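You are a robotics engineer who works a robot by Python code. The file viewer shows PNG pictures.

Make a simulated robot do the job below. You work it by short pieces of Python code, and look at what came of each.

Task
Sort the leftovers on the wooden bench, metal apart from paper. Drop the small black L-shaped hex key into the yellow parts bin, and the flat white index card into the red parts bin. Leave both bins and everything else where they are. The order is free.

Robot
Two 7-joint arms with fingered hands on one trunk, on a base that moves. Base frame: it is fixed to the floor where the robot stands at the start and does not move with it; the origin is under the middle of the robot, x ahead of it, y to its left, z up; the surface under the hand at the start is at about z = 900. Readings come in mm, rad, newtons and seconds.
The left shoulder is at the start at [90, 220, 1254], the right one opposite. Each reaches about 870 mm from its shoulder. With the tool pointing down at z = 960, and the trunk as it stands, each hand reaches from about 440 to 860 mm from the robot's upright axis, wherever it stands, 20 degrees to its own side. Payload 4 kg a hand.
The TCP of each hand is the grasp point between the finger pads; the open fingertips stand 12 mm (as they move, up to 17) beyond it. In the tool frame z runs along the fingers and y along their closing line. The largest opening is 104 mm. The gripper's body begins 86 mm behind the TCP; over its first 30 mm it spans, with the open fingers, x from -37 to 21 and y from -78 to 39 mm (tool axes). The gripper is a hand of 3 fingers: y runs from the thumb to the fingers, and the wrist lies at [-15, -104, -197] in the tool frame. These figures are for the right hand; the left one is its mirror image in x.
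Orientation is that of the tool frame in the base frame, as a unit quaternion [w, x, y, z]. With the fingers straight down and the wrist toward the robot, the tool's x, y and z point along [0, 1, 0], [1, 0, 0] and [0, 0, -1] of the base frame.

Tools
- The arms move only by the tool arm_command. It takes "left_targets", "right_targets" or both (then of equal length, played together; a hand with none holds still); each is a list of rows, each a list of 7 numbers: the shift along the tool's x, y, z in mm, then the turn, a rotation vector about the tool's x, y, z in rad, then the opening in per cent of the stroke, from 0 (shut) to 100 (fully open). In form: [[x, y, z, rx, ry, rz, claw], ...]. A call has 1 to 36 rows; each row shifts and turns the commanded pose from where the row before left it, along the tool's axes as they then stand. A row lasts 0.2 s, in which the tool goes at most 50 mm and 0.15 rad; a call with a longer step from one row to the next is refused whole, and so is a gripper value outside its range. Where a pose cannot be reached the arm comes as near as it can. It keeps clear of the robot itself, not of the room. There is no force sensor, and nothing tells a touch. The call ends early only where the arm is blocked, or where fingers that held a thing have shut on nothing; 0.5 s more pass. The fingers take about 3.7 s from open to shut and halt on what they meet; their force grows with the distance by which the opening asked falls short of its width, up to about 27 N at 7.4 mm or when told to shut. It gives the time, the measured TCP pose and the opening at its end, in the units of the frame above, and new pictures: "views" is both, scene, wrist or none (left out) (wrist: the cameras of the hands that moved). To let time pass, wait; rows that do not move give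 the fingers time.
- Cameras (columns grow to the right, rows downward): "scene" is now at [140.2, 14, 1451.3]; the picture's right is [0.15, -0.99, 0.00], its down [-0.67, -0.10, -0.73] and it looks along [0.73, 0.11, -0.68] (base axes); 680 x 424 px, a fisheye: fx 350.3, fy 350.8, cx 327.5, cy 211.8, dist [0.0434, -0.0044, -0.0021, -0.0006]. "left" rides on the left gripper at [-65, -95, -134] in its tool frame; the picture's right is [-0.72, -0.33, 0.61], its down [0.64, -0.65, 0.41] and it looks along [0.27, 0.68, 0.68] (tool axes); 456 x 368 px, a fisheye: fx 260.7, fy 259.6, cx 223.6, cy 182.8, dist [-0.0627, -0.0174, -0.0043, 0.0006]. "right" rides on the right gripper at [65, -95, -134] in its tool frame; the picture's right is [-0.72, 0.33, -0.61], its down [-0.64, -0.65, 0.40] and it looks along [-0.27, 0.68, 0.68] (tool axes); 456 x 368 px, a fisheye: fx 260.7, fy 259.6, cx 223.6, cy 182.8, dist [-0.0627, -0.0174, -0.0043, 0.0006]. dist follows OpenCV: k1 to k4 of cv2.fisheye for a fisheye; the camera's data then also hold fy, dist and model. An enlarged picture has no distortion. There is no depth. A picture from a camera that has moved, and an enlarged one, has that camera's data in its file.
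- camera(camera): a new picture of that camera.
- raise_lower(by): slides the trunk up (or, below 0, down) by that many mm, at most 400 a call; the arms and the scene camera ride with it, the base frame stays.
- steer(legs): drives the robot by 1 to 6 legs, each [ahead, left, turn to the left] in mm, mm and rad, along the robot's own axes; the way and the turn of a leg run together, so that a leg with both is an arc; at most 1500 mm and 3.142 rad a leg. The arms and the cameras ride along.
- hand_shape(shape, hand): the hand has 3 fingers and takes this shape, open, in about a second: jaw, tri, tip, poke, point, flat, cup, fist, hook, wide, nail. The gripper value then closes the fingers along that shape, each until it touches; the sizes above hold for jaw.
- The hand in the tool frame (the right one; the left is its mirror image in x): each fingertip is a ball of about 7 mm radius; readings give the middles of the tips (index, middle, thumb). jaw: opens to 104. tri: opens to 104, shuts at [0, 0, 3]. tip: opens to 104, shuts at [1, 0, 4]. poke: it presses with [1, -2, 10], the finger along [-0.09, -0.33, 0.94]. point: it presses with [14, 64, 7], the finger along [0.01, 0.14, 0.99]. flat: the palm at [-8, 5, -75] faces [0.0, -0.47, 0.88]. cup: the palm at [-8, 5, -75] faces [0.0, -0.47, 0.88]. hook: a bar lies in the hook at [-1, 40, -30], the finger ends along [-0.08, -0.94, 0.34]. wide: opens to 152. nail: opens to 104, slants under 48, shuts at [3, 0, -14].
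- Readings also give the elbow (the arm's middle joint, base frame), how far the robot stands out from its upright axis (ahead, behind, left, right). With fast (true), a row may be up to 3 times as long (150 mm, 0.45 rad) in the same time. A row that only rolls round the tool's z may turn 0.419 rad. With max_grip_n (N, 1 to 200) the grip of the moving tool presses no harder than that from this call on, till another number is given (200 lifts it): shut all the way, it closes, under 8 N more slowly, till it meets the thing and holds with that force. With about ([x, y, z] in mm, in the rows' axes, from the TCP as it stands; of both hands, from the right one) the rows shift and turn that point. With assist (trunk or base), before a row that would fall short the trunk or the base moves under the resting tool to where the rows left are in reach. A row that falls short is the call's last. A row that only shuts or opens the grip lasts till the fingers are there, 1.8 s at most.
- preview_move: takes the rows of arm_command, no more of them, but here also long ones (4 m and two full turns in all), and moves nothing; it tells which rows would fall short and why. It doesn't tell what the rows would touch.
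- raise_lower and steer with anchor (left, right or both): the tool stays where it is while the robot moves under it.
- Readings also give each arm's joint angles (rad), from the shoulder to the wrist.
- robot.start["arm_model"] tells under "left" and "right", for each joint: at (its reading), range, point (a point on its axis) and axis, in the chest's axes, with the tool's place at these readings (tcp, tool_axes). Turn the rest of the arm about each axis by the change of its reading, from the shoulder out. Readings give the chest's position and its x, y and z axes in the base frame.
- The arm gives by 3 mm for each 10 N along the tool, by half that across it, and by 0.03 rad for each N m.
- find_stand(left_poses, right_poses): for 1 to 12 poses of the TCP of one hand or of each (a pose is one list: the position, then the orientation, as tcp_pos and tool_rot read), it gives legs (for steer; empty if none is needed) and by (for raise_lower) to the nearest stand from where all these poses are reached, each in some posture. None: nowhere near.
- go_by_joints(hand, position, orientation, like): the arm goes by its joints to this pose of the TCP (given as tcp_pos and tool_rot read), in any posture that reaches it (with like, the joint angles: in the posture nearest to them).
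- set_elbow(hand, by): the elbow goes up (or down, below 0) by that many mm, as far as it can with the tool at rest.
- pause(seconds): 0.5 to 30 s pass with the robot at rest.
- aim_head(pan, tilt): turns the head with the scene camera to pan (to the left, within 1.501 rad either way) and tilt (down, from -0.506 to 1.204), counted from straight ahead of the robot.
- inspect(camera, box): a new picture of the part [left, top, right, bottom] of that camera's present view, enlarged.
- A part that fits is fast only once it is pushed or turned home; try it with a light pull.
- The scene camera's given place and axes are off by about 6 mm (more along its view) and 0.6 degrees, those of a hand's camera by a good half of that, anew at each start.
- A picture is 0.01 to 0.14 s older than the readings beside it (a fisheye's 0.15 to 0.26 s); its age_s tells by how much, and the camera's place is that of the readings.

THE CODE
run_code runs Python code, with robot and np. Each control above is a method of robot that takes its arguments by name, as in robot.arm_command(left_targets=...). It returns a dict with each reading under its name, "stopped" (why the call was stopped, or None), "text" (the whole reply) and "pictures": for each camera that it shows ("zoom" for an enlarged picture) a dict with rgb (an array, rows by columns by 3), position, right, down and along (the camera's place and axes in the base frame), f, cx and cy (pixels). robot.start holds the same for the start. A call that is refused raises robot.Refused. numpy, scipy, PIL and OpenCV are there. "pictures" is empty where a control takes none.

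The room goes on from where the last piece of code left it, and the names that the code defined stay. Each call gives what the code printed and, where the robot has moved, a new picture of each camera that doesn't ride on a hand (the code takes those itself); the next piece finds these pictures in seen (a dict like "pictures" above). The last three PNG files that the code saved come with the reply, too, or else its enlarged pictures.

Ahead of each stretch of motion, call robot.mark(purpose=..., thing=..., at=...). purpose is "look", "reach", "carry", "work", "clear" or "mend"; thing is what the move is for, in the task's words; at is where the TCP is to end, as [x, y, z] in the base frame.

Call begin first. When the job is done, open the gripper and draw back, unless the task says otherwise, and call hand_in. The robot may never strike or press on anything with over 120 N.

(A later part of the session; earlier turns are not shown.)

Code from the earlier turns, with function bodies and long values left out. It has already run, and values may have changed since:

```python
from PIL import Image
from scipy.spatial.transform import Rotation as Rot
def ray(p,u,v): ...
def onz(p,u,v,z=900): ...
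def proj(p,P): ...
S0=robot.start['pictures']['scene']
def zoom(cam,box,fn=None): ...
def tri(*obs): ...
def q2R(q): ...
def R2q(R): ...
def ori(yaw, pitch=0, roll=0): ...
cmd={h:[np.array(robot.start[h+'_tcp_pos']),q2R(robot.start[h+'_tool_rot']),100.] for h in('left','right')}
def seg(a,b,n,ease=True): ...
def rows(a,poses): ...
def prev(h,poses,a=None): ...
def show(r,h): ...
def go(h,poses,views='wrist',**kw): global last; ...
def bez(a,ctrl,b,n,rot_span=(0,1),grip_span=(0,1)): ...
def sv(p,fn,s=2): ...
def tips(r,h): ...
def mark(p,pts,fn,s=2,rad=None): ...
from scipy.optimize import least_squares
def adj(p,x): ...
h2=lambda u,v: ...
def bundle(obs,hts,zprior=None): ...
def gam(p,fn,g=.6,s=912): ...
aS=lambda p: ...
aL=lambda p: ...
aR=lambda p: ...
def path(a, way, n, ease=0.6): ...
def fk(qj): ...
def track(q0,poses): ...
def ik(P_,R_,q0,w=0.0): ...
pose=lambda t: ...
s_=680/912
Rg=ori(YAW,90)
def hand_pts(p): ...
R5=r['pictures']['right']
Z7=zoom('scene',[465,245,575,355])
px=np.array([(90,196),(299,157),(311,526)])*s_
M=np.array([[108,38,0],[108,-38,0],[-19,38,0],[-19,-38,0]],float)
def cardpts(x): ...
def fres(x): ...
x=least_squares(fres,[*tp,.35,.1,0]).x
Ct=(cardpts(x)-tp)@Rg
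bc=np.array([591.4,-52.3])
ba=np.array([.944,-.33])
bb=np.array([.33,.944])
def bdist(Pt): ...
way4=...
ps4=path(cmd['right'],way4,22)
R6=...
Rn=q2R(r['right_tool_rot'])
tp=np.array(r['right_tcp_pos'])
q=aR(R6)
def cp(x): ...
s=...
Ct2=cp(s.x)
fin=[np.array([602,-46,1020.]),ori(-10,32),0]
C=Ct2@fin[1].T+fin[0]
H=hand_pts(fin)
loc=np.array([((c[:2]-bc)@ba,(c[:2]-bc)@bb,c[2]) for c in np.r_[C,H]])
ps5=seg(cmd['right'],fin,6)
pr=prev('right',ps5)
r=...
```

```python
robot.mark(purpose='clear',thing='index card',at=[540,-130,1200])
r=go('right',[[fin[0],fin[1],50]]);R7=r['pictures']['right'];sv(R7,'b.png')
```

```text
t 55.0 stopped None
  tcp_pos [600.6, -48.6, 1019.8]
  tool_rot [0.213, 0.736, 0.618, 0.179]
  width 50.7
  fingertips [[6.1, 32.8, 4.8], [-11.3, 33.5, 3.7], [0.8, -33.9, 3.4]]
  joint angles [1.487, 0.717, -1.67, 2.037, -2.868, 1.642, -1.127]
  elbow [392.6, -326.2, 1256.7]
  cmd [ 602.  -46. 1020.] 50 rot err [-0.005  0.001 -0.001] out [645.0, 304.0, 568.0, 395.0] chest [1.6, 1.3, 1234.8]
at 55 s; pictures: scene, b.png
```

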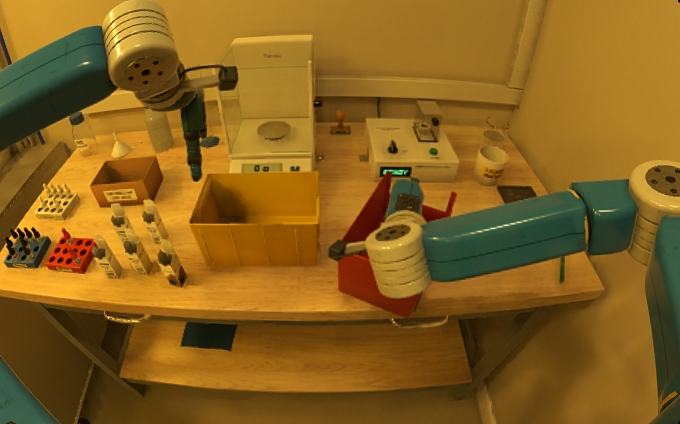

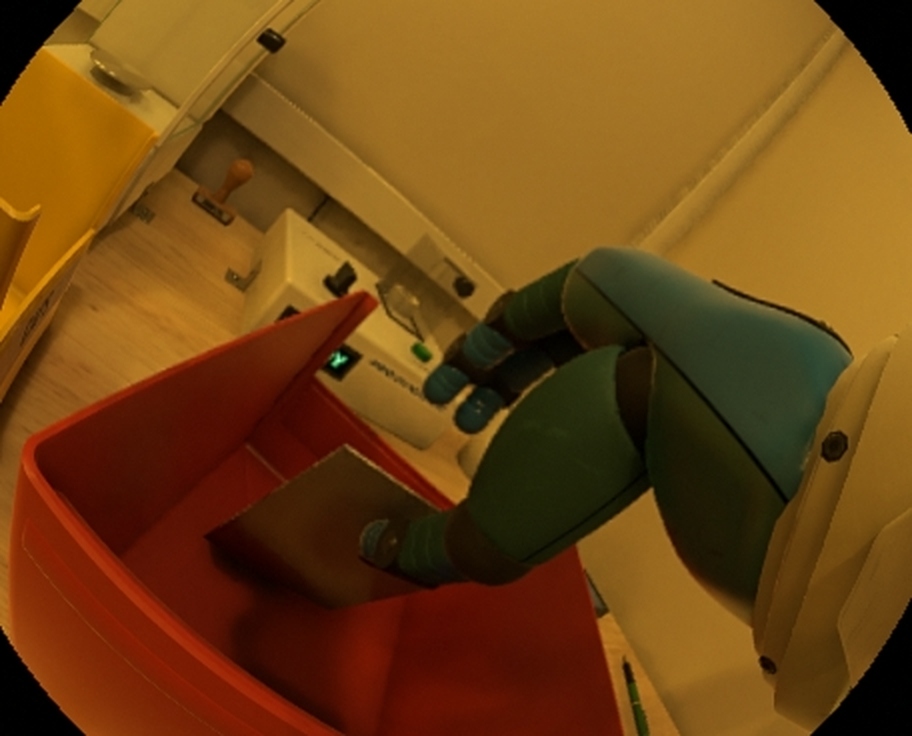

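```python
R7=robot.camera(camera='right')['pictures']['right'];gam(R7,'a.png',.7);q=aR(R7)
b0=onz(q,*h2(205,538),904);b1=onz(q,*h2(331,608),904)
L=lambda c:np.array([(c[:2]-bc)@ba,(c[:2]-bc)@bb,c[2]]).round()
print(L(b0),L(b1),np.linalg.norm(b0-b1))
d_=ray(q,*h2(347,445));o_=q['position'];w=o_-b0;t=np.roots([1,2*w@d_,w@w-127**2]);print([L(o_+k*d_) for k in t])
print([L(k) for k in tips(r,'right')])
print('floor corners',[L(onz(q,*h2(*a),904)) for a in [(244,447),(403,585)]])
```

```text
[ 28.  49. 904.] [ 50. -23. 904.] 75.9209097929884
[array([148.,  22., 937.]), array([ -22.,   37., 1020.])]
[array([  36.,   17., 1033.]), array([  39.,    0., 1035.]), array([-19.,   3., 999.])]
floor corners [array([112.,  68., 904.]), array([112., -63., 904.])]
at 55 s; pictures: a.png
```

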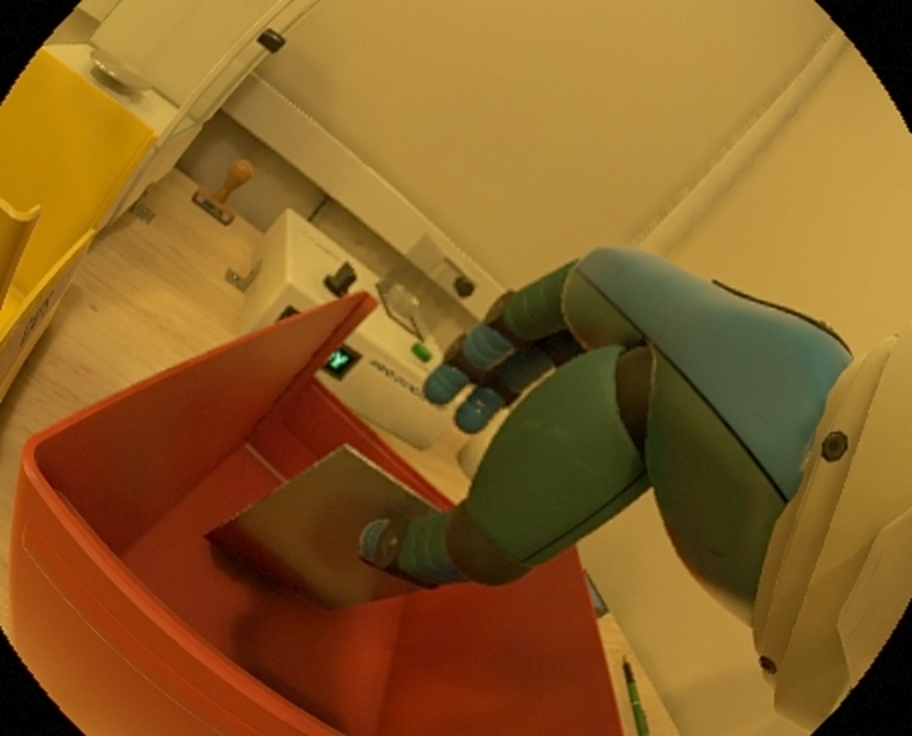

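```python
ps6=path(cmd['right'],[[fin[0]-45*fin[1][:,2],fin[1],62],[[560,-70,1130],ori(-5,20),85],[[540,-130,1200],ori(0,3),100]],12,ease=.8)
pr=prev('right',ps6)
if 'every row' in pr['text']:
    r=go('right',ps6,max_grip_n=200)
    gam(robot.camera(camera='right')['pictures']['right'],'a.png',.8)
    gam(robot.camera(camera='left')['pictures']['left'],'b.png',.8)
    Sf=robot.camera(camera='scene')['pictures']['scene']
    Image.fromarray(np.vstack([S0['rgb'],Sf['rgb']])).resize((1020,1272),Image.LANCZOS).save('c.png')
```

```text
max step 26.5 0.095
every row is in reach
right fingertips at the last pose, as now bent (base frame): [[573.0, -125.0, 1199.0], [573.0, -142.0, 1199.0], [506.0, -131.0, 1196.0]]
t 57.8 stopped None
  tcp_pos [539.1, -130.7, 1200.2]
  tool_rot [0.018, 0.708, 0.706, 0.022]
  width 95.9
  fingertips [[6.7, 57.9, 2.8], [-10.6, 59.0, 3.3], [0.1, -58.7, 2.7]]
  joint angles [1.897, 1.285, -1.468, 2.128, -1.78, 1.283, -1.812]
  elbow [279.2, -435.3, 1399.7]
  cmd [ 540. -130. 1200.] 100.0 rot err [-0.004  0.006  0.003] out [612.0, 304.0, 567.0, 507.0] chest [2.5, 0.3, 1233.6]
at 59 s; pictures: scene, a.png, b.png, c.png
```

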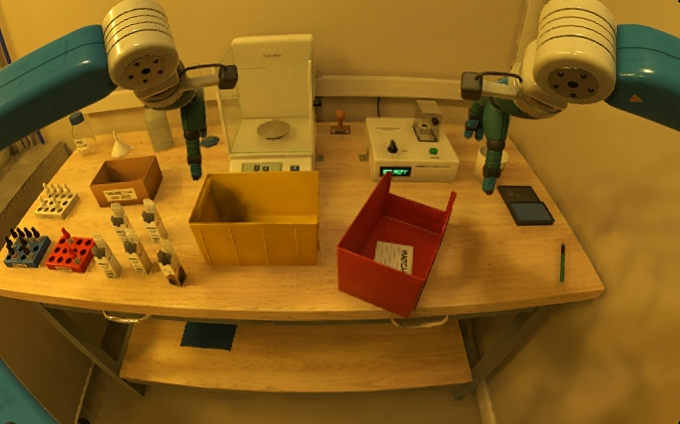

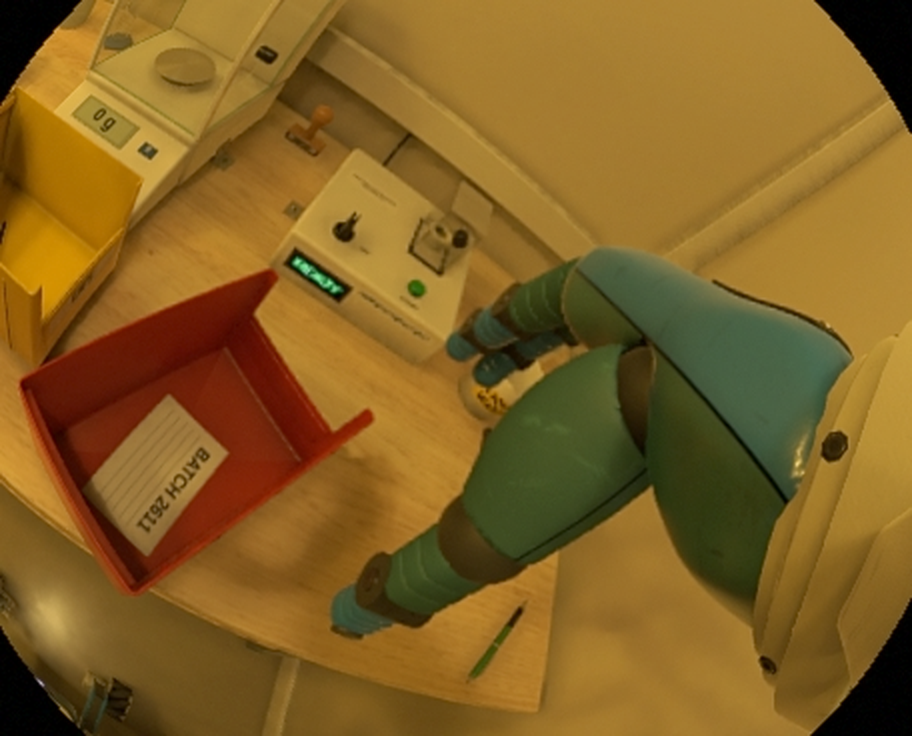

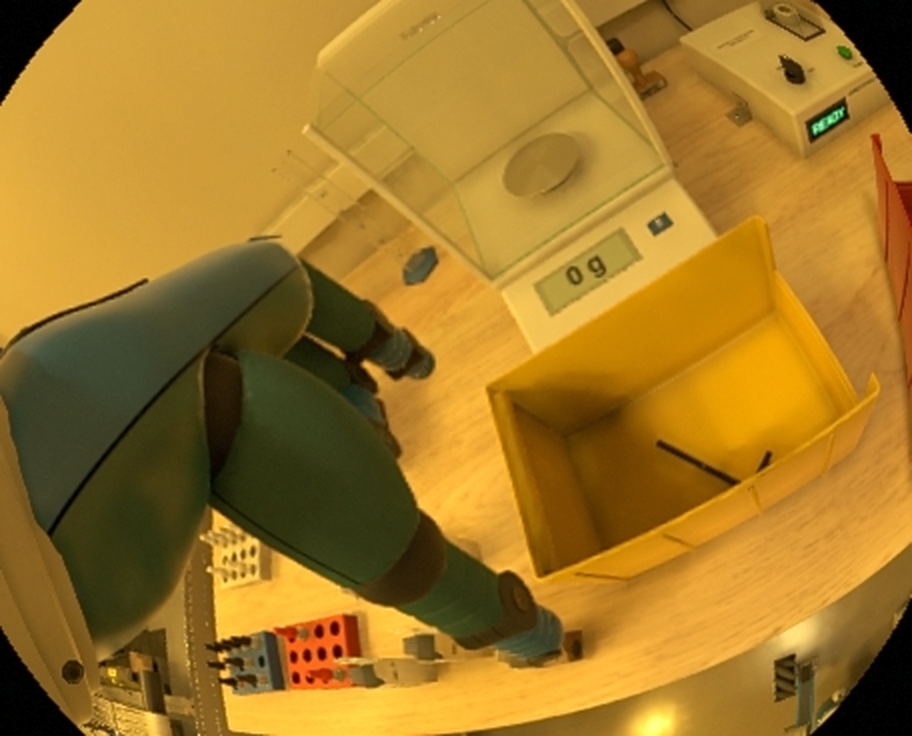

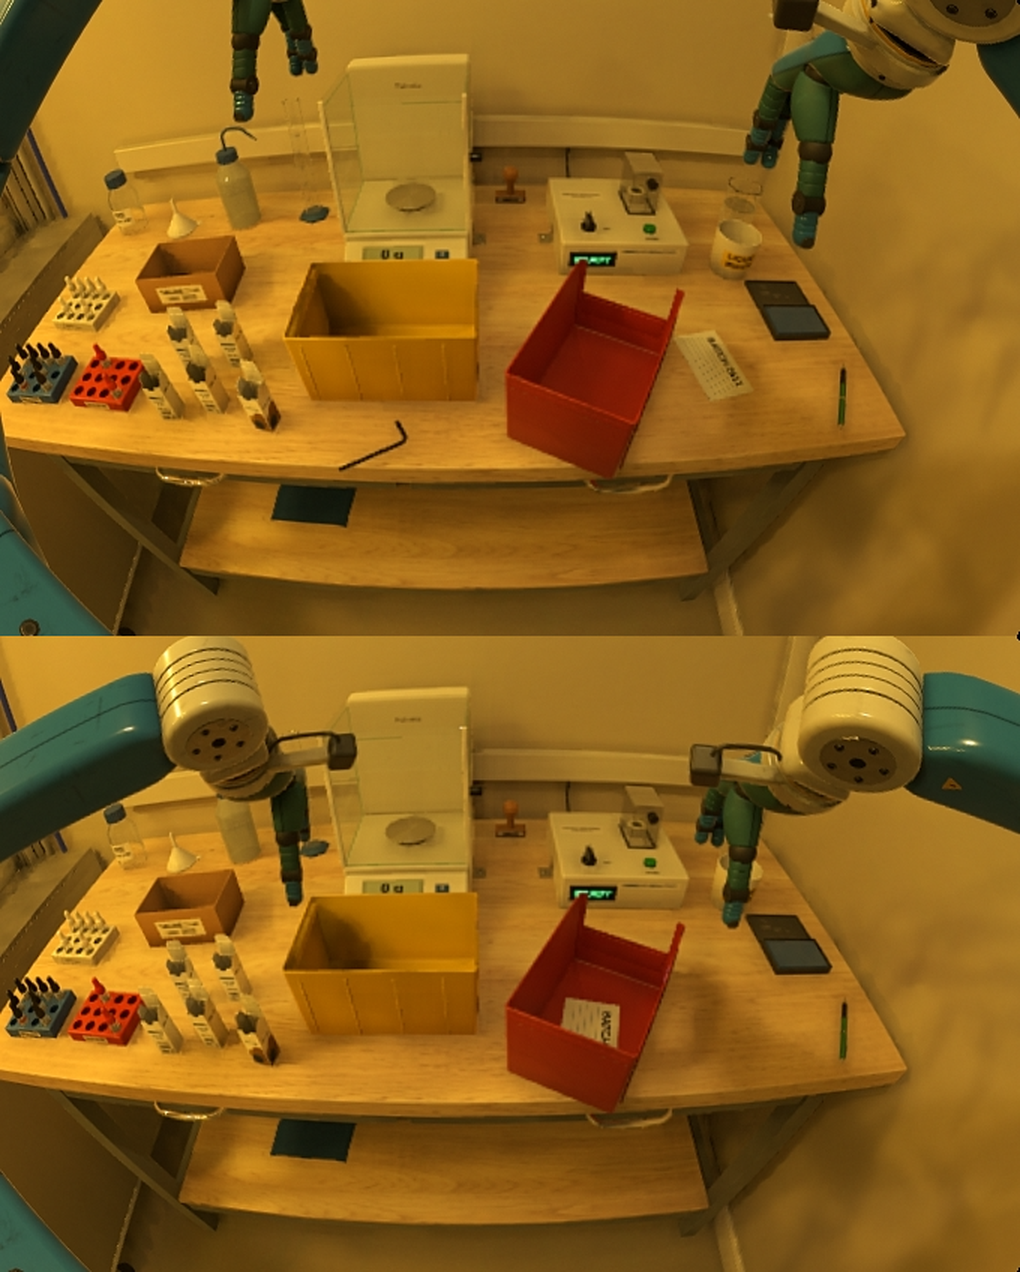

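Request:
hand_in()

```text
Handed in.
```

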